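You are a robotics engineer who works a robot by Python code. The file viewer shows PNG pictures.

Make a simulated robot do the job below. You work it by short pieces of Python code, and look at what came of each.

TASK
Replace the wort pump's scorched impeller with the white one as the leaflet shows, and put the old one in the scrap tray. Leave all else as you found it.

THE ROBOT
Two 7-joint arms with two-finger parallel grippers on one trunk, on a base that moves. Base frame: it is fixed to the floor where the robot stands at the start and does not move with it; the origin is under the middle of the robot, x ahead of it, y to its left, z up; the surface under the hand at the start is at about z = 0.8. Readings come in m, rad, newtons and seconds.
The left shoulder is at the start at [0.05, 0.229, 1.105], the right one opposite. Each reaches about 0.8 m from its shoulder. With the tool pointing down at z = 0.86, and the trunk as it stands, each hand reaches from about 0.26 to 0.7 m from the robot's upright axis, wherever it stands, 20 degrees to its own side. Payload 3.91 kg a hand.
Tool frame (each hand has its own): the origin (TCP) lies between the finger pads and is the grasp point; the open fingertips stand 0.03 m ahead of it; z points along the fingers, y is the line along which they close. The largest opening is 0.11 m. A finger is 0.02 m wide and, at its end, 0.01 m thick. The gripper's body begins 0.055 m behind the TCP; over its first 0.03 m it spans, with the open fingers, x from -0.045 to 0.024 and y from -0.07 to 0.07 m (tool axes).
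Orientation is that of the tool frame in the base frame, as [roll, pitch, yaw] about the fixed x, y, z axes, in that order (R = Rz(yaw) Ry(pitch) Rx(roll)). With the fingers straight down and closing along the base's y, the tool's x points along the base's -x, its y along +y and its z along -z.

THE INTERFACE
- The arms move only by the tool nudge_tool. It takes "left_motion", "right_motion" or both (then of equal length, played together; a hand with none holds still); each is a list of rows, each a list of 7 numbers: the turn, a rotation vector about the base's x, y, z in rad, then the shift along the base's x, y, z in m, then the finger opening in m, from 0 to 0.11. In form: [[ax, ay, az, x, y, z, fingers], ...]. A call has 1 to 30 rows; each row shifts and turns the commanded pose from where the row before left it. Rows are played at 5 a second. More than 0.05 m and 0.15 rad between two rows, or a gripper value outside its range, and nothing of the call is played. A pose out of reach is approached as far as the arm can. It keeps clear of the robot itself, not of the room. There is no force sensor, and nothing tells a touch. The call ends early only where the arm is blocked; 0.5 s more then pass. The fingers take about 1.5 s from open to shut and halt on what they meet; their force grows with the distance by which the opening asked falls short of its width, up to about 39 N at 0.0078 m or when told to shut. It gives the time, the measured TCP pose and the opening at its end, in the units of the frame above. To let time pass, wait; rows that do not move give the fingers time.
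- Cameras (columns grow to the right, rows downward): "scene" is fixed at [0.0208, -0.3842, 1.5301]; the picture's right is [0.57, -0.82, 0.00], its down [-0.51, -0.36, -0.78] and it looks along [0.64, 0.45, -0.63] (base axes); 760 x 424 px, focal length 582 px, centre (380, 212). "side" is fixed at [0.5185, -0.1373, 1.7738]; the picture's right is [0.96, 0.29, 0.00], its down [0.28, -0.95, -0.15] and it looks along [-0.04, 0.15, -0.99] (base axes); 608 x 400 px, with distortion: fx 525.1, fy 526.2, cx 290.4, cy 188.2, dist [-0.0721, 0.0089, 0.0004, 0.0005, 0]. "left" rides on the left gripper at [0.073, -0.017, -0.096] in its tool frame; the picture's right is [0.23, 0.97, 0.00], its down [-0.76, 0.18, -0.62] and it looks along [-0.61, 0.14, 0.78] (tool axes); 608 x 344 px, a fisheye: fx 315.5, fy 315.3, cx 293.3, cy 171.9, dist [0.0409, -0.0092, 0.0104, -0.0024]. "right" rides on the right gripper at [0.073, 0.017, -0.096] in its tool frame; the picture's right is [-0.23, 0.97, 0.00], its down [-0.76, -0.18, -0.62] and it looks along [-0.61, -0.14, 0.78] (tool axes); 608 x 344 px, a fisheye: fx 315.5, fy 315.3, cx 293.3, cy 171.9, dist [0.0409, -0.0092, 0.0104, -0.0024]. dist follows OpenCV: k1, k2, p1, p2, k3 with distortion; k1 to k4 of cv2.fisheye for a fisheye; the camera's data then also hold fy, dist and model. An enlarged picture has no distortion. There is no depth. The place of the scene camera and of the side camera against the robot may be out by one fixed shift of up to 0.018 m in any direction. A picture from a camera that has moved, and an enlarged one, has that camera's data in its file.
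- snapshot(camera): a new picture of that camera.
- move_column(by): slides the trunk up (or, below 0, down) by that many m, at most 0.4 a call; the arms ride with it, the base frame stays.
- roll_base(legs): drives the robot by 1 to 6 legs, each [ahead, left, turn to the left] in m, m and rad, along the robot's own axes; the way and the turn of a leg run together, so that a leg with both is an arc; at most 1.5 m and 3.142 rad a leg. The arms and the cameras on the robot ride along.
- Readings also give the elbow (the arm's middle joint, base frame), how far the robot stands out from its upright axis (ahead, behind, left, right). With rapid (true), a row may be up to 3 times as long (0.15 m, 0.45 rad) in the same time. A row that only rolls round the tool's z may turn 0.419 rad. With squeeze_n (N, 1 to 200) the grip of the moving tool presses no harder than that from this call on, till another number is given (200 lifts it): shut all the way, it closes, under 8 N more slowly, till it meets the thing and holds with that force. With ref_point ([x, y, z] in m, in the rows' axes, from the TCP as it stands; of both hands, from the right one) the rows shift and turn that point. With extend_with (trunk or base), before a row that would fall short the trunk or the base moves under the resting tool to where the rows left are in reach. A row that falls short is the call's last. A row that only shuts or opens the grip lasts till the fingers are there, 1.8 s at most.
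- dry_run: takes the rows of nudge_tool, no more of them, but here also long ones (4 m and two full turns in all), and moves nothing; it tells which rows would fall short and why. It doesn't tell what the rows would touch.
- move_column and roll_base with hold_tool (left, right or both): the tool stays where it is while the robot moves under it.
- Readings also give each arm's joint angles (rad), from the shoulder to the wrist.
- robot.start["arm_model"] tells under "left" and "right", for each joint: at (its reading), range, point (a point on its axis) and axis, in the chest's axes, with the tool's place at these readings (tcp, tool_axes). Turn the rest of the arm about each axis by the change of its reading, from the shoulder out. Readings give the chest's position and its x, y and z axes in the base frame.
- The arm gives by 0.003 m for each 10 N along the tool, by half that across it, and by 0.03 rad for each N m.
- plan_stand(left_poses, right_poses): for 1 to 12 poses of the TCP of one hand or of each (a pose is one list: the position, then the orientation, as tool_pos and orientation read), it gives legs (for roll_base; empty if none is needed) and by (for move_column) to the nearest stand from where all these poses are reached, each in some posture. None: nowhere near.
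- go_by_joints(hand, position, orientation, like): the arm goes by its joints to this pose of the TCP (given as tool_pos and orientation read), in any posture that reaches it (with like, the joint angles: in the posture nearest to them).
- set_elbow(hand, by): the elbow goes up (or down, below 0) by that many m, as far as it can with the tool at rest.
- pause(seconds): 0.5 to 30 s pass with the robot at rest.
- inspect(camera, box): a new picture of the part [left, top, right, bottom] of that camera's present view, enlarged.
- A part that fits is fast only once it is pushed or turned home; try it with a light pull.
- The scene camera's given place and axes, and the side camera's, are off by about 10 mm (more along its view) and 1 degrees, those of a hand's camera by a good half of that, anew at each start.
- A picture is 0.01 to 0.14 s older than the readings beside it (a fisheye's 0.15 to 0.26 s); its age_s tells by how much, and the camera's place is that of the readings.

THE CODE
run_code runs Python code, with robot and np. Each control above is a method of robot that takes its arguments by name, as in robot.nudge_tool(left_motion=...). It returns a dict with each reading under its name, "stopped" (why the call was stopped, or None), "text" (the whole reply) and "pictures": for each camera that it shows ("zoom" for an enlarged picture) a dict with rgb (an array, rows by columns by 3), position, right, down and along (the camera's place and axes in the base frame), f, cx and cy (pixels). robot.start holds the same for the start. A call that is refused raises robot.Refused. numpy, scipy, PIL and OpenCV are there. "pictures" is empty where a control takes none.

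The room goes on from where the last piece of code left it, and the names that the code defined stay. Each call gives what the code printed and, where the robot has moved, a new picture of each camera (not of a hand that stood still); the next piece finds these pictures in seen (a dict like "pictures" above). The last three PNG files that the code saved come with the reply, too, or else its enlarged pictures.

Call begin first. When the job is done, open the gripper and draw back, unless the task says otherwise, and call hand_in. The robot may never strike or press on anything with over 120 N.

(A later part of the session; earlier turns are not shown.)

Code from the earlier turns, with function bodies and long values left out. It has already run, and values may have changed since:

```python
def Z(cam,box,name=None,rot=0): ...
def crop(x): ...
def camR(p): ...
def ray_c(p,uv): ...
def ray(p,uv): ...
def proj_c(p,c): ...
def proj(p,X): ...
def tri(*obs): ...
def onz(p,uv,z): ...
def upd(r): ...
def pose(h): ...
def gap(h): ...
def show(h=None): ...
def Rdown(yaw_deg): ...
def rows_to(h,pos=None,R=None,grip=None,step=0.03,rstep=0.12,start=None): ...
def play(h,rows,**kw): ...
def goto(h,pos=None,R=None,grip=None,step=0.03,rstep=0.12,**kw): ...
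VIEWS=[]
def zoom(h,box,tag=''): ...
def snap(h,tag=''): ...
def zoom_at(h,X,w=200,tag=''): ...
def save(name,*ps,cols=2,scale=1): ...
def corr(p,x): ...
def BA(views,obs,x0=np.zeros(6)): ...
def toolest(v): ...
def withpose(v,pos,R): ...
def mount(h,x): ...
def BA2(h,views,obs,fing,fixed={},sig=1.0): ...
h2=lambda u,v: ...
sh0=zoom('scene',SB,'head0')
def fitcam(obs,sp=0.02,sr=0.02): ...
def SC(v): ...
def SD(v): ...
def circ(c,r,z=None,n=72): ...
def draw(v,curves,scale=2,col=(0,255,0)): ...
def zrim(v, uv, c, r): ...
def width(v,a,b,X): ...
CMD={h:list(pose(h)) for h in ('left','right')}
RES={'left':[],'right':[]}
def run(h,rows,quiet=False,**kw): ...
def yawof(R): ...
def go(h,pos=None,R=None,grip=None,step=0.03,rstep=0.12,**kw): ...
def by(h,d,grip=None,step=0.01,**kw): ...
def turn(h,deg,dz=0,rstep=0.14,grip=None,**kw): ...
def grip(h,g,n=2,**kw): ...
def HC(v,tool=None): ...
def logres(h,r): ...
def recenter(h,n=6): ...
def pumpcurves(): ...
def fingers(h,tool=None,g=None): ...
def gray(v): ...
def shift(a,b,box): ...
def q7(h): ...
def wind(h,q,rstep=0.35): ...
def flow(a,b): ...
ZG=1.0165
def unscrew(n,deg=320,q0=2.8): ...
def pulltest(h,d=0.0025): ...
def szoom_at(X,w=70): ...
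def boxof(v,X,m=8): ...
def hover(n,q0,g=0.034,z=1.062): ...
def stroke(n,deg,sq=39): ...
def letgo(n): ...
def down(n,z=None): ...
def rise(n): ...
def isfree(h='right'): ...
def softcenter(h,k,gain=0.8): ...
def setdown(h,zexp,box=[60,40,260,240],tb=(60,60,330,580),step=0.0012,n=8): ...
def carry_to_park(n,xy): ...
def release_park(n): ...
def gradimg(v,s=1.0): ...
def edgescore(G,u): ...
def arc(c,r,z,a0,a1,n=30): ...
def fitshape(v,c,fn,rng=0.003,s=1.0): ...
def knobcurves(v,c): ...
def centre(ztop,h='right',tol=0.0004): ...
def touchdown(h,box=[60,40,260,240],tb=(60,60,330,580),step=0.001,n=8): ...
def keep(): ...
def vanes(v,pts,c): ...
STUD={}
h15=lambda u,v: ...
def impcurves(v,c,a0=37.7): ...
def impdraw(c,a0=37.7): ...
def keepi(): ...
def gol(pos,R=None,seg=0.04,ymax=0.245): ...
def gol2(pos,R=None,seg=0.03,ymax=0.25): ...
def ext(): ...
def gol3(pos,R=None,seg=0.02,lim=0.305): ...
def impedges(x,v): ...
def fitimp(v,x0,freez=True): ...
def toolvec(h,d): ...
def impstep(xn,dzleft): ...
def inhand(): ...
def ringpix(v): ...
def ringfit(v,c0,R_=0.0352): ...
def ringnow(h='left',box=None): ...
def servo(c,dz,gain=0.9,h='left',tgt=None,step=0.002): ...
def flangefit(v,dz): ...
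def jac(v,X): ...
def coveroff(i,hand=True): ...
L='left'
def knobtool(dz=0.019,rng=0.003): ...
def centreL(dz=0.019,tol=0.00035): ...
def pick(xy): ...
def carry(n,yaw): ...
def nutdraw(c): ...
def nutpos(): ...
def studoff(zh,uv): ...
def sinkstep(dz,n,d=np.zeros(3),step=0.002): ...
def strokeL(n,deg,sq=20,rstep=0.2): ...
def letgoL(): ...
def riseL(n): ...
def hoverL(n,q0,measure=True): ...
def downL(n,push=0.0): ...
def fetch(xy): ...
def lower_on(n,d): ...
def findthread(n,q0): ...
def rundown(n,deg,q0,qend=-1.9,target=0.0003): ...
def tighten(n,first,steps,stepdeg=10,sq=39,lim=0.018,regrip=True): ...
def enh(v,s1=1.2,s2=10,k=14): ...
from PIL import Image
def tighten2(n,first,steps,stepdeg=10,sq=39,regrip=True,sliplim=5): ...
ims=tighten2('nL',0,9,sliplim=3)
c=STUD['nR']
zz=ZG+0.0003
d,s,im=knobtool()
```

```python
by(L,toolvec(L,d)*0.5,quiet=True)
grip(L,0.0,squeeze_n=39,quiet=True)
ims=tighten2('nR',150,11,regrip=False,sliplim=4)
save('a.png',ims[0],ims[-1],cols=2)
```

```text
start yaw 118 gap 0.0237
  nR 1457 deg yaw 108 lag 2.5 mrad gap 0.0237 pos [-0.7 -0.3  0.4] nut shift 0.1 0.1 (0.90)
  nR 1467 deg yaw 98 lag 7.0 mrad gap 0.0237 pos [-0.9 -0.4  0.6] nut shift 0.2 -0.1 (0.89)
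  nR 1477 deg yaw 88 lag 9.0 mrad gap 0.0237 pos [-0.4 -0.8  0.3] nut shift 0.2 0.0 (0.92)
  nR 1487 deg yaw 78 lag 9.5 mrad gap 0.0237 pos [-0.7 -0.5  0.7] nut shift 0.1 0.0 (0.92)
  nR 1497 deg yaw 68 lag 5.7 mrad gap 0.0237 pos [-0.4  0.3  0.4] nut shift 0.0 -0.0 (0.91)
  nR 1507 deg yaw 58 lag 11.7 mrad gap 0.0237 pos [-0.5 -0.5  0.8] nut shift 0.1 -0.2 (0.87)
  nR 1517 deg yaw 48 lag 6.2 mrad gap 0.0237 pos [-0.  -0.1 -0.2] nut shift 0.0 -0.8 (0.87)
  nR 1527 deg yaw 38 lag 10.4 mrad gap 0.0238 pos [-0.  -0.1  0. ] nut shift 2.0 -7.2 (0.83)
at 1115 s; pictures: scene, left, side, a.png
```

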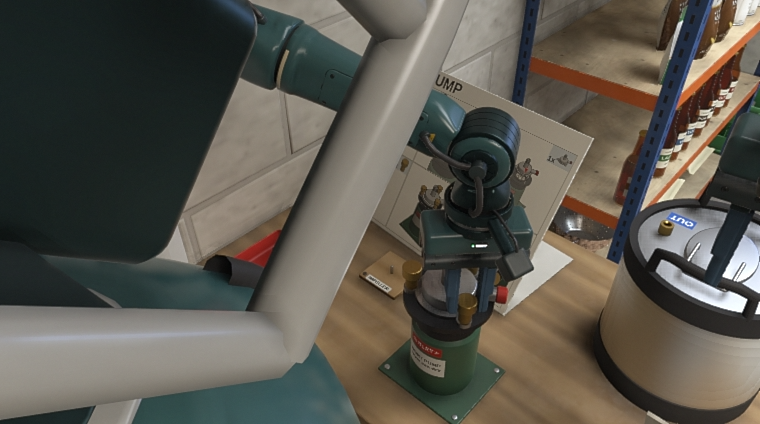

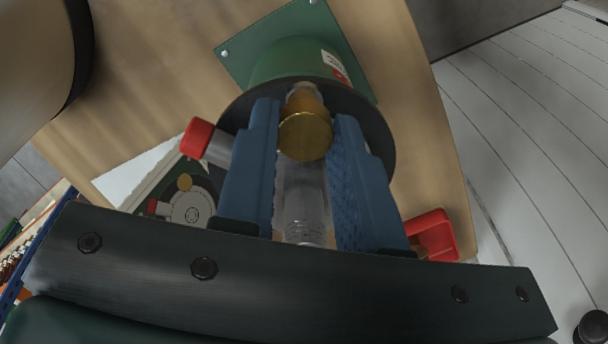

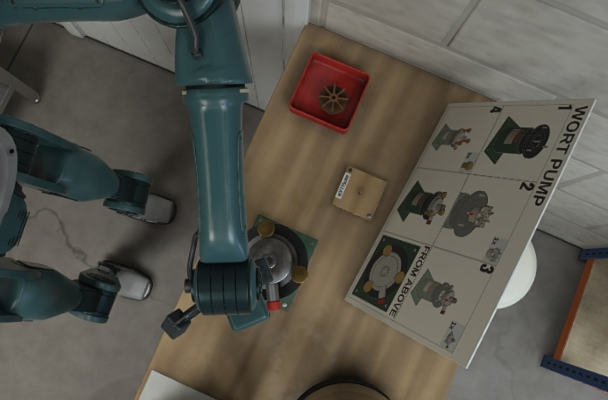

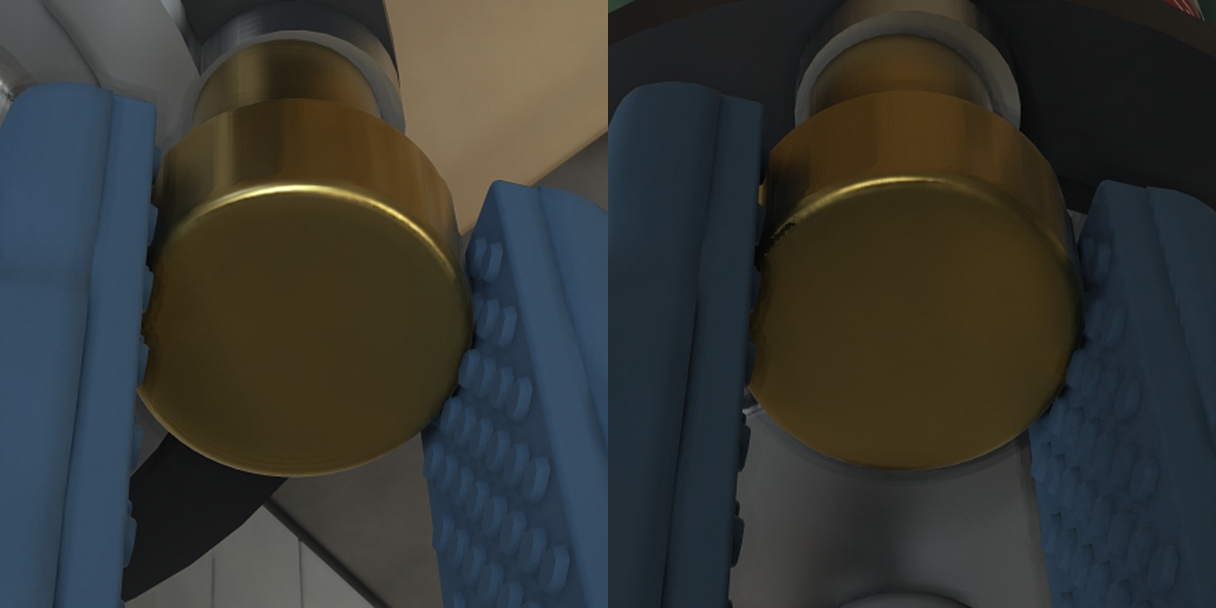

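```python
ims=tighten2('nR',0,2,regrip=False,sliplim=20)
letgoL()
c=STUD['nF']; k=len(RES[L])
go(L,[c[0],c[1],1.068],grip=0.034,step=0.015,quiet=True)
upd(robot.pause(seconds=0.5))
for n in ['nF','nL','nR']: s1=riseL(n)
turn(L,36-yawof(CMD[L][1]),rstep=0.2)
go(L,[c[0],c[1],1.06],Rdown(36),quiet=True)
ims=tighten2('nF',0,4,sliplim=20)
save('a.png',ims[0],ims[-1],cols=2)
```

```text
start yaw 38 gap 0.0238
  nR 1537 deg yaw 28 lag 10.4 mrad gap 0.0238 pos [0.8 0.8 0.6] nut shift 0.7 -3.2 (0.84)
  nR 1547 deg yaw 18 lag 14.4 mrad gap 0.0238 pos [0.1 0.  0.9] nut shift -1.0 6.1 (0.67)
   nF turned in 1570.4077697938237 above first height mm -0.03 side px -0.01 match 0.96
   nL turned in 1550 above first height mm -0.05 side px 0.23 match 0.84
   nR turned in 1546.602238812877 above first height mm -0.06 side px 0.04 match 0.95
left cmd [ 0.5422 -0.1492  1.068 ] yaw 36.0 res mm/mrad [-1.3  1.7 -0.7 -1.6 -3.  -6.3] gap 0.0336 q7 -1.538 t 1123.2
  knob offset mm [ 0.4 -0.6] score 0.40
  start yaw 36 gap 0.0236
  nF 1580 deg yaw 26 lag 17.8 mrad gap 0.0239 pos [ 0.2 -0.2  0.1] nut shift -0.1 -0.6 (0.67)
  nF 1590 deg yaw 16 lag 18.3 mrad gap 0.0239 pos [-0.5 -0.3  0.2] nut shift -0.1 1.5 (0.68)
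  nF 1600 deg yaw 6 lag 14.8 mrad gap 0.0238 pos [-0.4 -0.6  0.4] nut shift -0.7 3.7 (0.68)
  nF 1610 deg yaw -4 lag 13.1 mrad gap 0.0239 pos [-0.5 -0.4  0.1] nut shift -1.4 5.6 (0.65)
at 1133 s; pictures: scene, left, side, a.png
```

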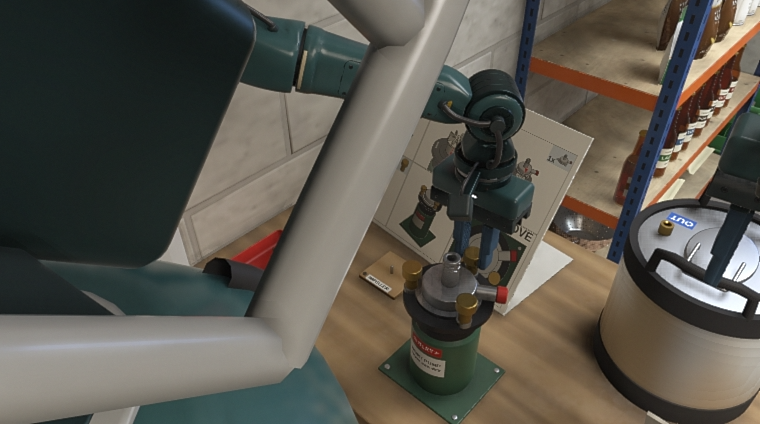

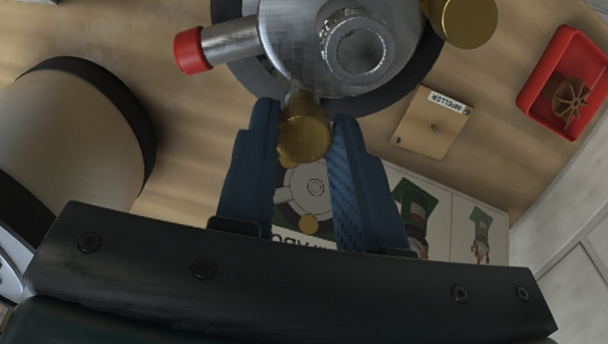

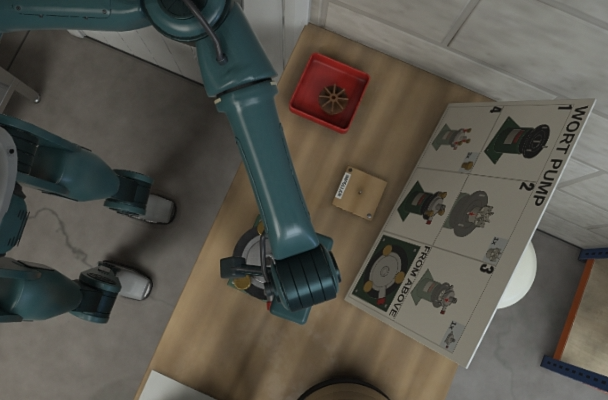

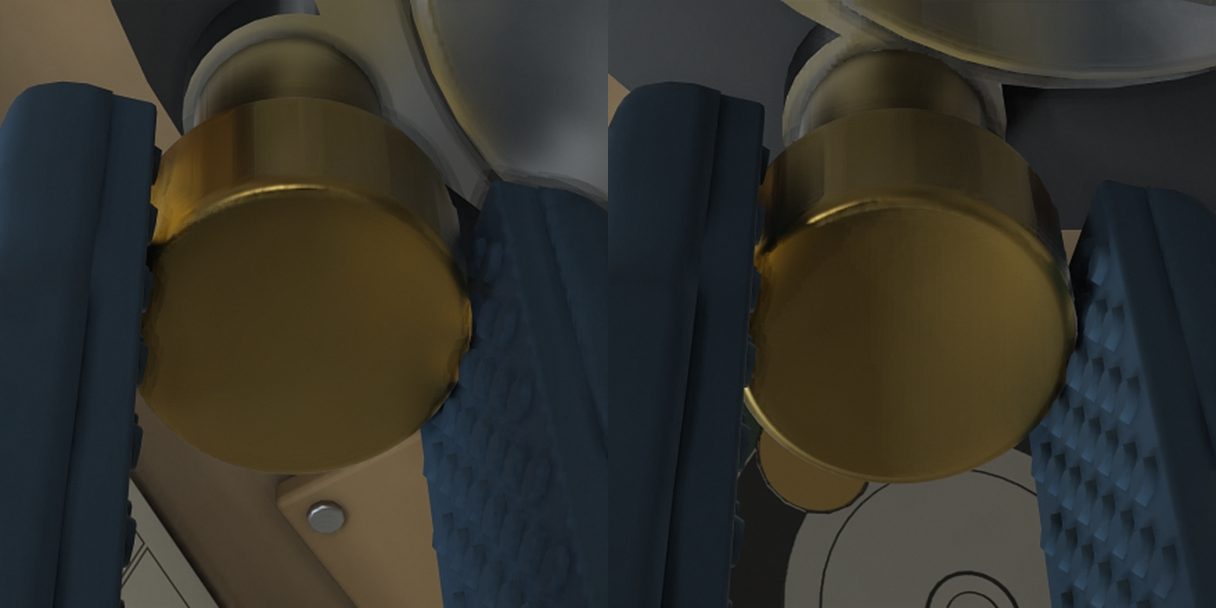

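```python
letgoL()
c=STUD['nL']
go(L,[c[0],c[1],1.068],grip=0.034,step=0.015,quiet=True)
turn(L,125-yawof(CMD[L][1]),rstep=0.3)
go(L,[c[0],c[1],1.06],Rdown(125),quiet=True)
ims=tighten2('nL',0,3,sliplim=20)
letgoL()
print(pose(L)[0],gap(L),ext())
```

```text
left cmd [ 0.4766 -0.0995  1.068 ] yaw 125.0 res mm/mrad [-0.2 -0.4  0.2  0.6  2.  -8.9] gap 0.0335 q7 0.131 t 1139.1
  knob offset mm [-0.   0.8] score 0.47
  start yaw 125 gap 0.0237
  nL 1560 deg yaw 115 lag 14.5 mrad gap 0.0237 pos [1.1 0.7 0.2] nut shift -0.3 2.8 (0.89)
  nL 1570 deg yaw 105 lag 14.8 mrad gap 0.0237 pos [0.7 1.2 0.4] nut shift 1.0 -4.8 (0.89)
  nL 1580 deg yaw 95 lag 15.0 mrad gap 0.0237 pos [0.4 0.8 0.3] nut shift 0.3 -0.4 (0.92)
[ 0.4764 -0.0983  1.0618] 0.0315 0.2173
at 1150 s; pictures: scene, left, side, 1650_zoom.png, 1653_zoom.png, 1656_zoom.png
```

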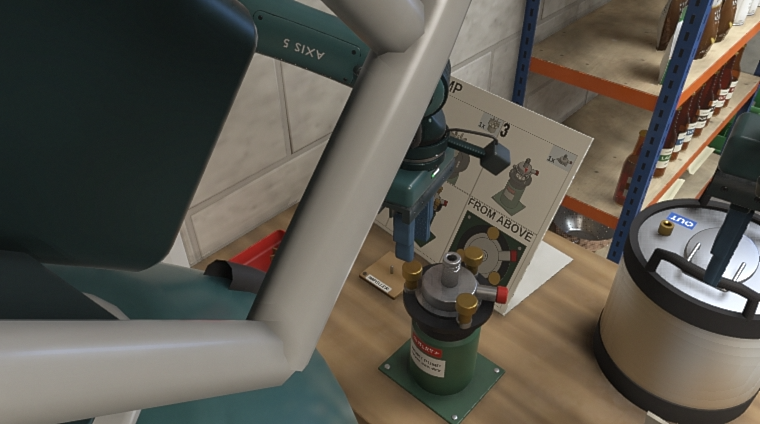

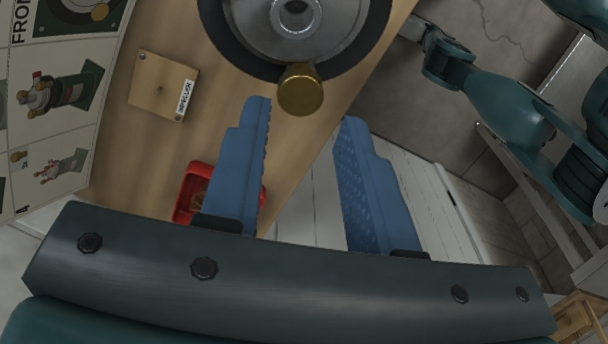

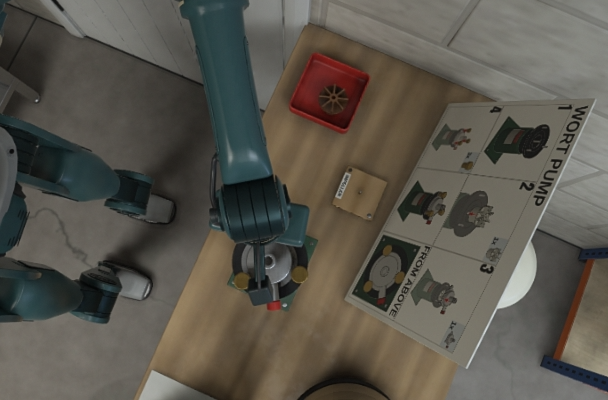

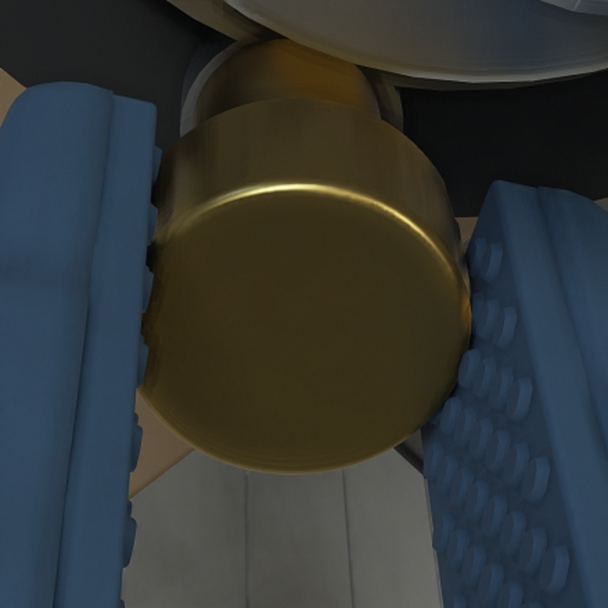

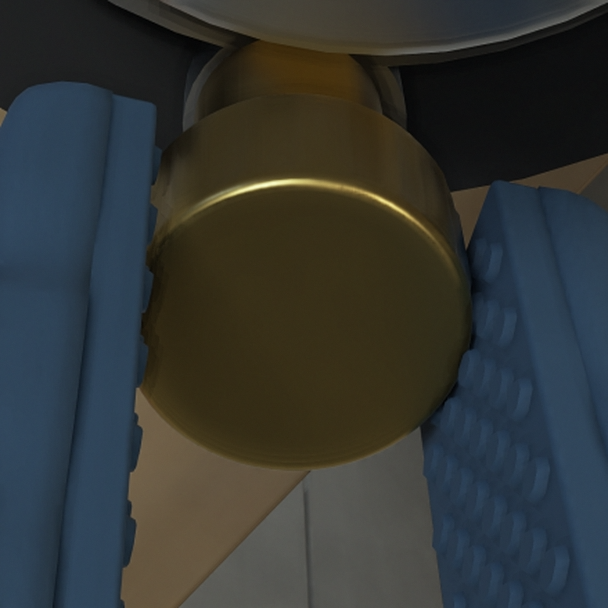

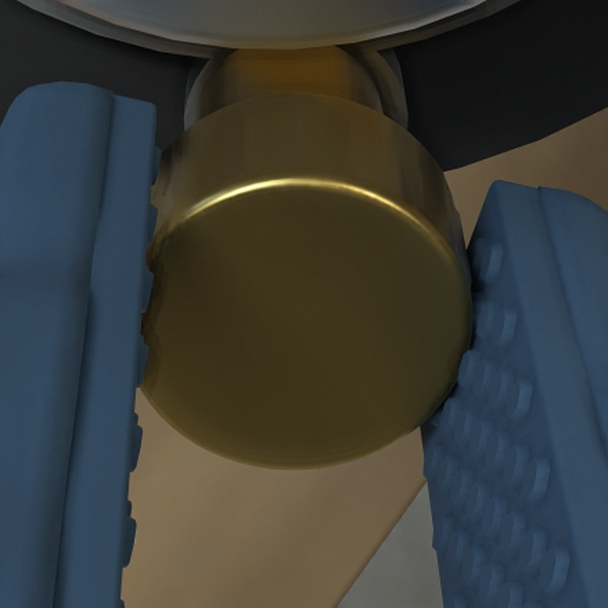

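```python
ok=gol3([0.49,-0.10,1.14]); print(ok)
turn(L,15-yawof(CMD[L][1]),rstep=0.3)
ok=gol3([0.52,-0.04,1.21],lim=0.29); print(ok)
grip(L,0.09,squeeze_n=200)
upd(robot.pause(seconds=1.0))
for n in ['nF','nL','nR']: s1=riseL(n)
t=zoom('side',[270,35,400,150]); 
save('a.png',sh0,s1,t,cols=2)
st=robot.start['pictures']
a=robot.snapshot(camera='side')['pictures']['side']; b=robot.snapshot(camera='scene')['pictures']['scene']
save('b.png',st['side'],a,st['scene'],b,cols=2)
```

```text
[ 0.479 -0.1    1.082] elbow [0.3257, 0.1455, 1.3554] outer y 0.215 [ 0.  -0.6 -1.1]
   [ 0.483 -0.1    1.101] elbow [0.3249, 0.1469, 1.3586] outer y 0.216 [-1.2 -0.   1.4]
   [ 0.486 -0.1    1.12 ] elbow [0.316, 0.1468, 1.3666] outer y 0.216 [-1.1 -0.1 -0.1]
   [ 0.49 -0.1   1.14] elbow [0.3154, 0.1464, 1.3741] outer y 0.215 [-3.1  0.1  0.5]
True
left cmd [ 0.49 -0.1   1.14] yaw 15.0 res mm/mrad [-1.1  0.5  0.8  4.6  3.   2.2] gap 0.0315 q7 -1.834 t 1154.3
   [ 0.496 -0.088  1.154] elbow [0.3175, 0.1539, 1.3511] outer y 0.225 [-1.8  0.5  1.2]
   [ 0.502 -0.076  1.168] elbow [0.3162, 0.1596, 1.3554] outer y 0.229 [ 0.8  0.3 -0.2]
   [ 0.508 -0.064  1.182] elbow [0.3104, 0.1642, 1.3578] outer y 0.233 [ 2.  -0.2  1.1]
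   [ 0.514 -0.052  1.196] elbow [0.3098, 0.1659, 1.3622] outer y 0.236 [-0.1  0.  -1.2]
   [ 0.52 -0.04  1.21] elbow [0.3063, 0.1725, 1.3654] outer y 0.239 [-0.3  0.6 -1.5]
True
left cmd [ 0.52 -0.04  1.21] yaw 15.0 res mm/mrad [-0.2  0.3 -1.4  4.6  5.   1.2] gap 0.0904 q7 -2.042 t 1158.8
   nF turned in 1610.4077697938237 above first height mm -0.02 side px 0.07 match 0.96
   nL turned in 1580 above first height mm -0.06 side px 0.2 match 0.84
   nR turned in 1546.602238812877 above first height mm -0.05 side px 0.03 match 0.95
at 1160 s; pictures: scene, left, side, a.png, b.png
```

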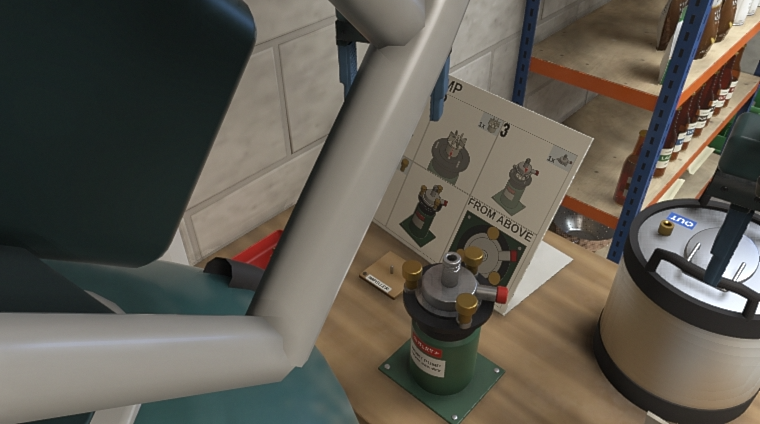

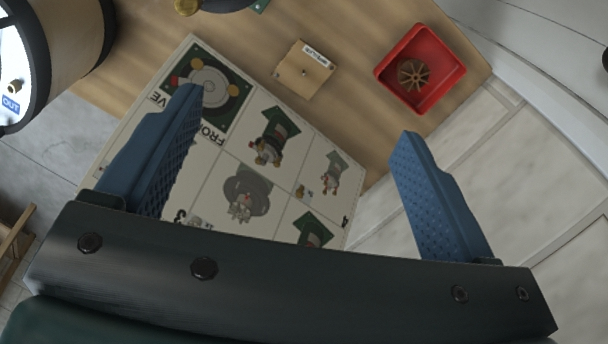

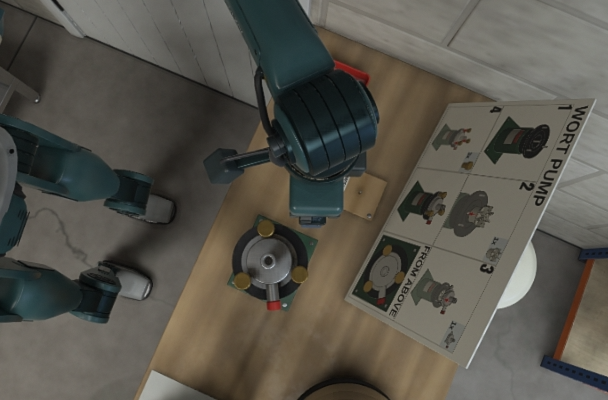

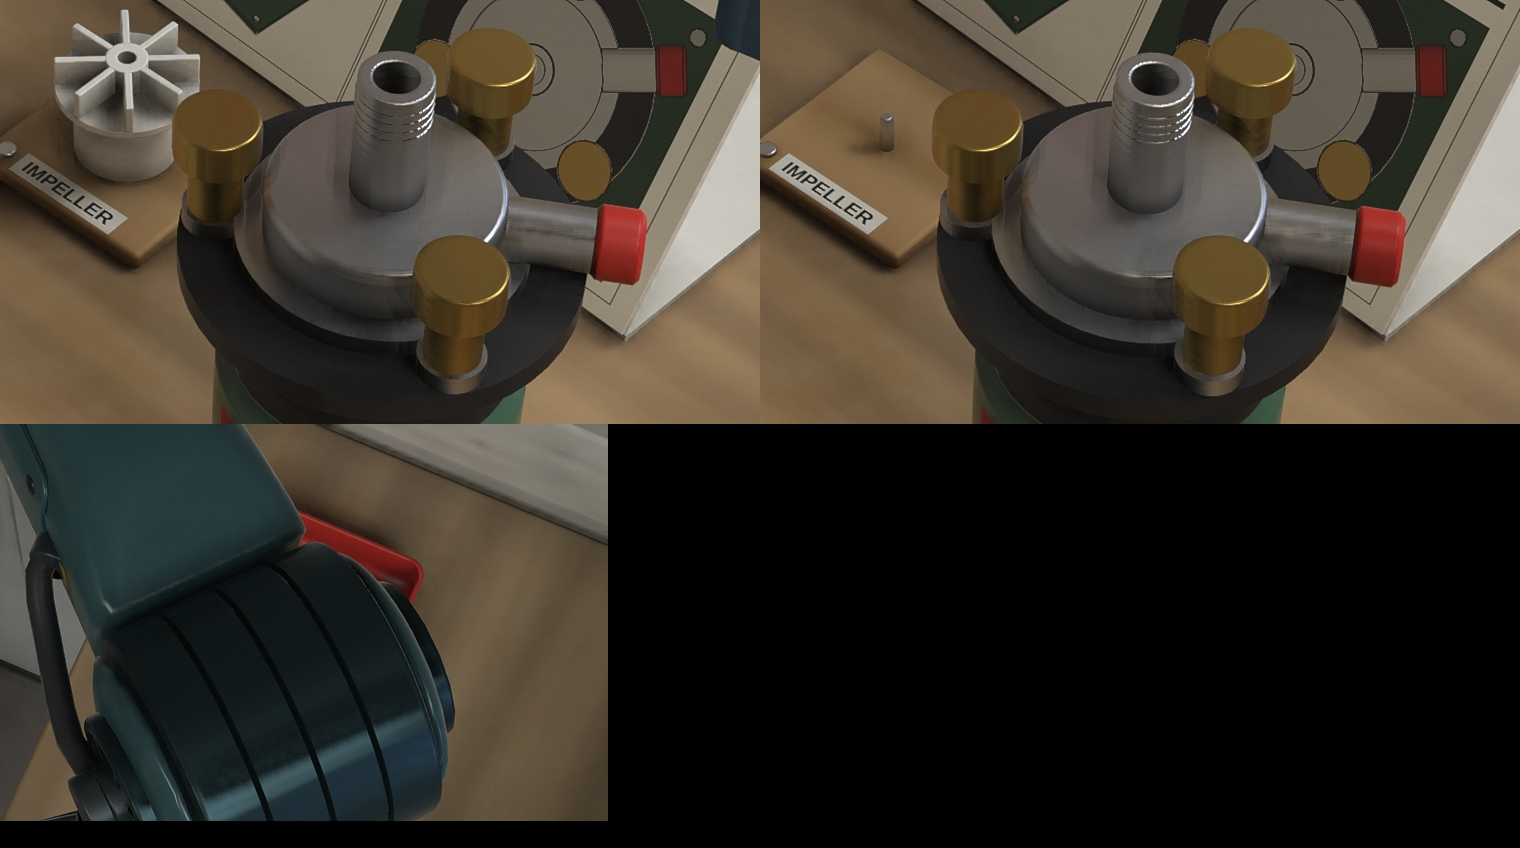

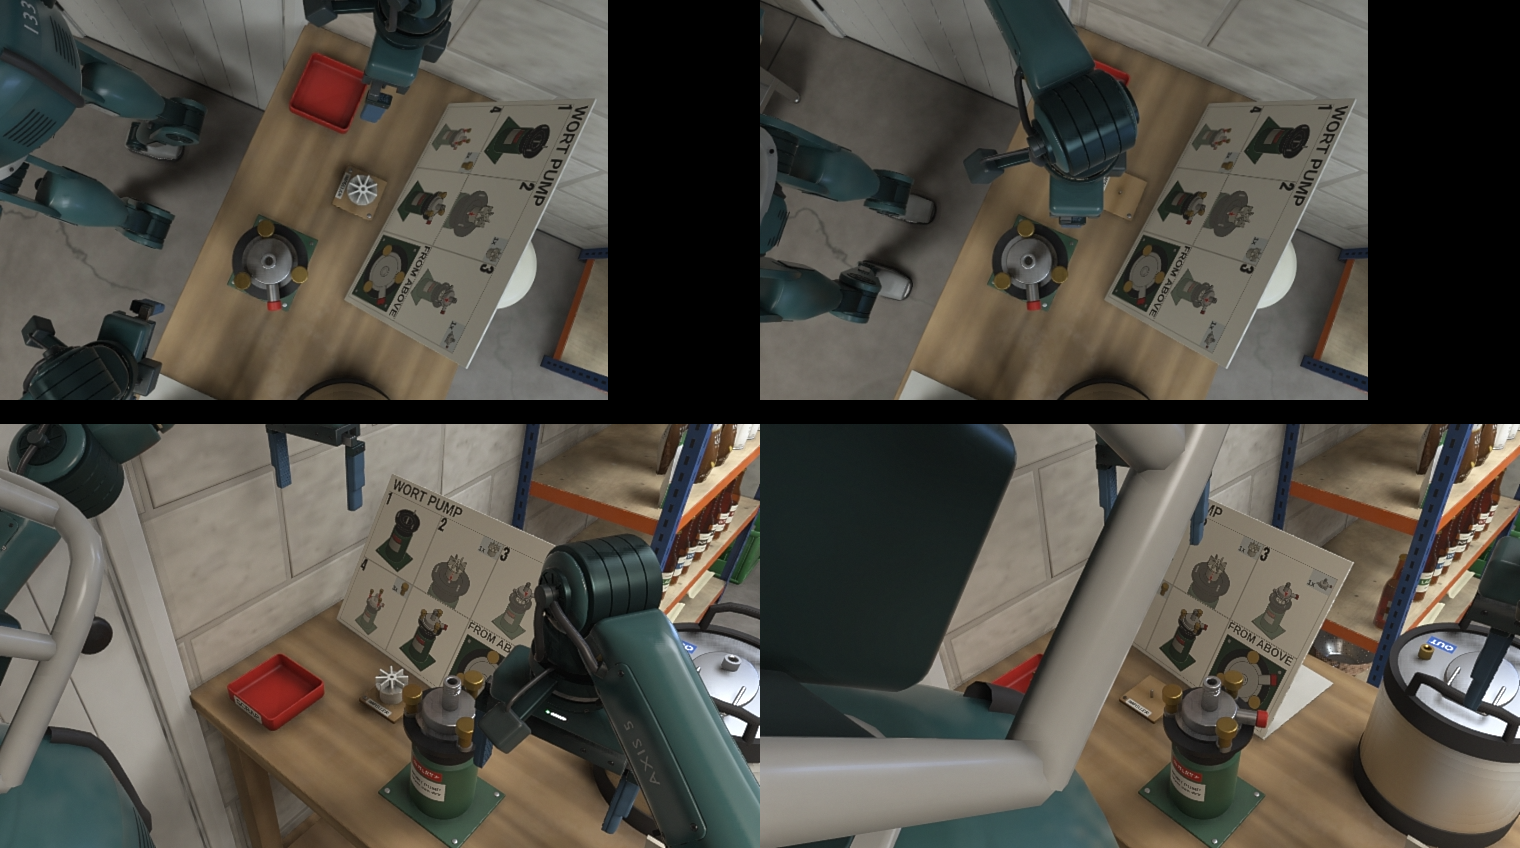

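```python
t=zoom('left',[360,10,480,130])
r=robot.snapshot(camera='right')['pictures']['right']
lf=zoom('side',[335,85,608,375])
lf2=dict(lf); lf2['rgb']=np.ascontiguousarray(np.rot90(lf['rgb'],1))
save('a.png',t,r,lf2,zoom('side',[215,200,335,320]),cols=2)
print(pose('left')[0],gap('left'),pose('right')[0],gap('right'))
```

```text
[ 0.5198 -0.0396  1.2086] 0.0904 [ 0.4472 -0.4223  1.2017] 0.0446
at 1160 s; pictures: a.png
```

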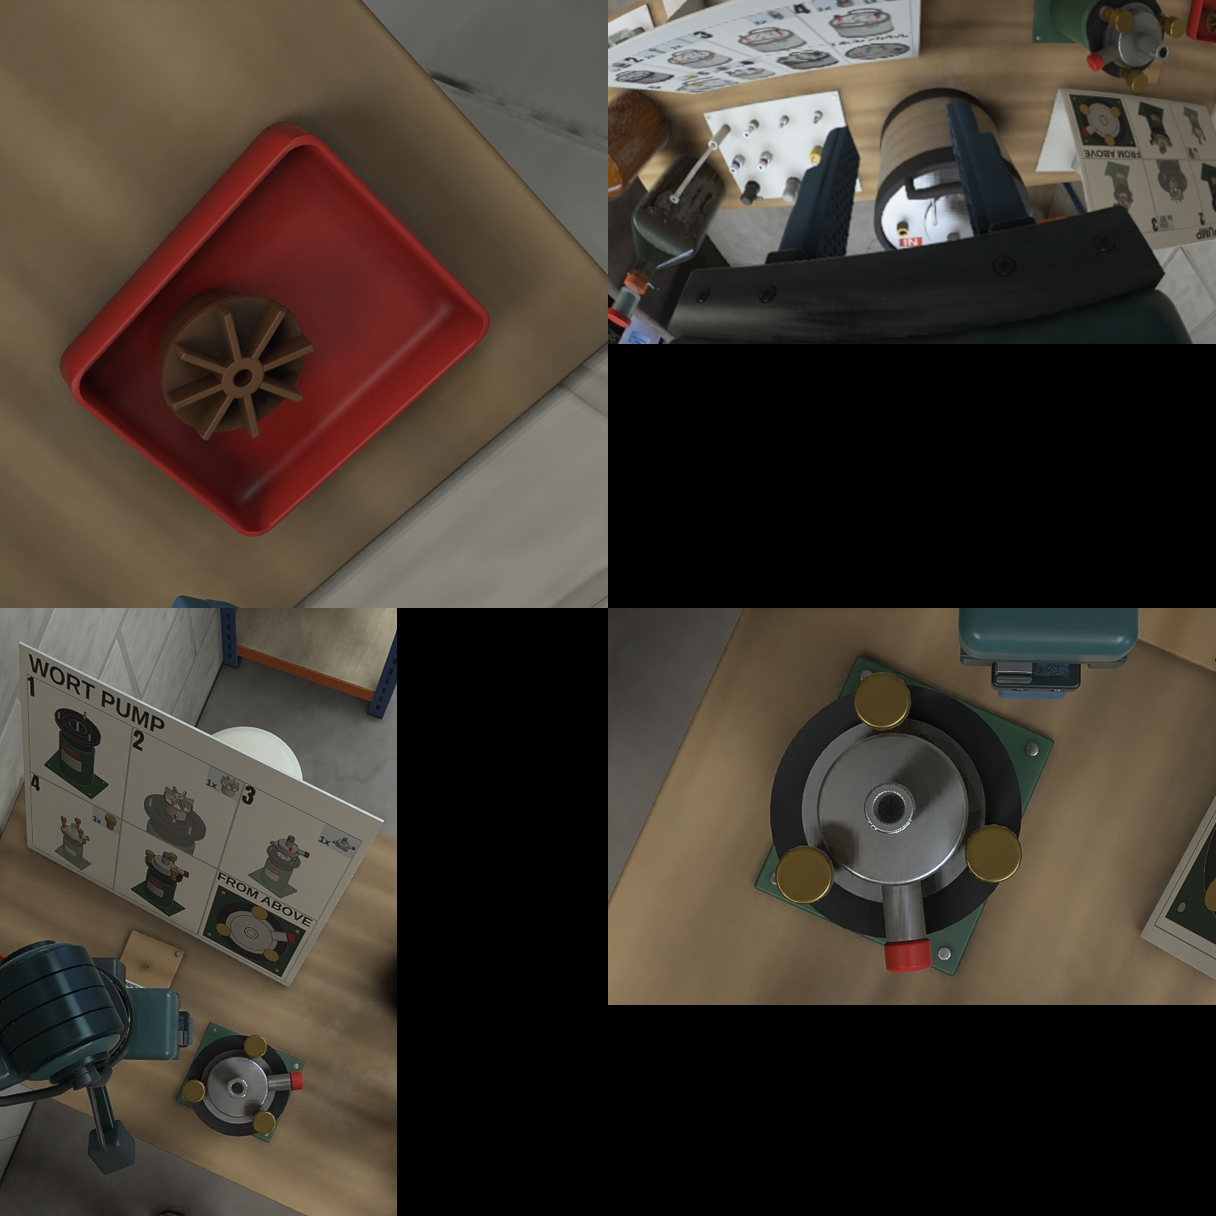

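Request:
hand_in()

```text
Handed in.
```

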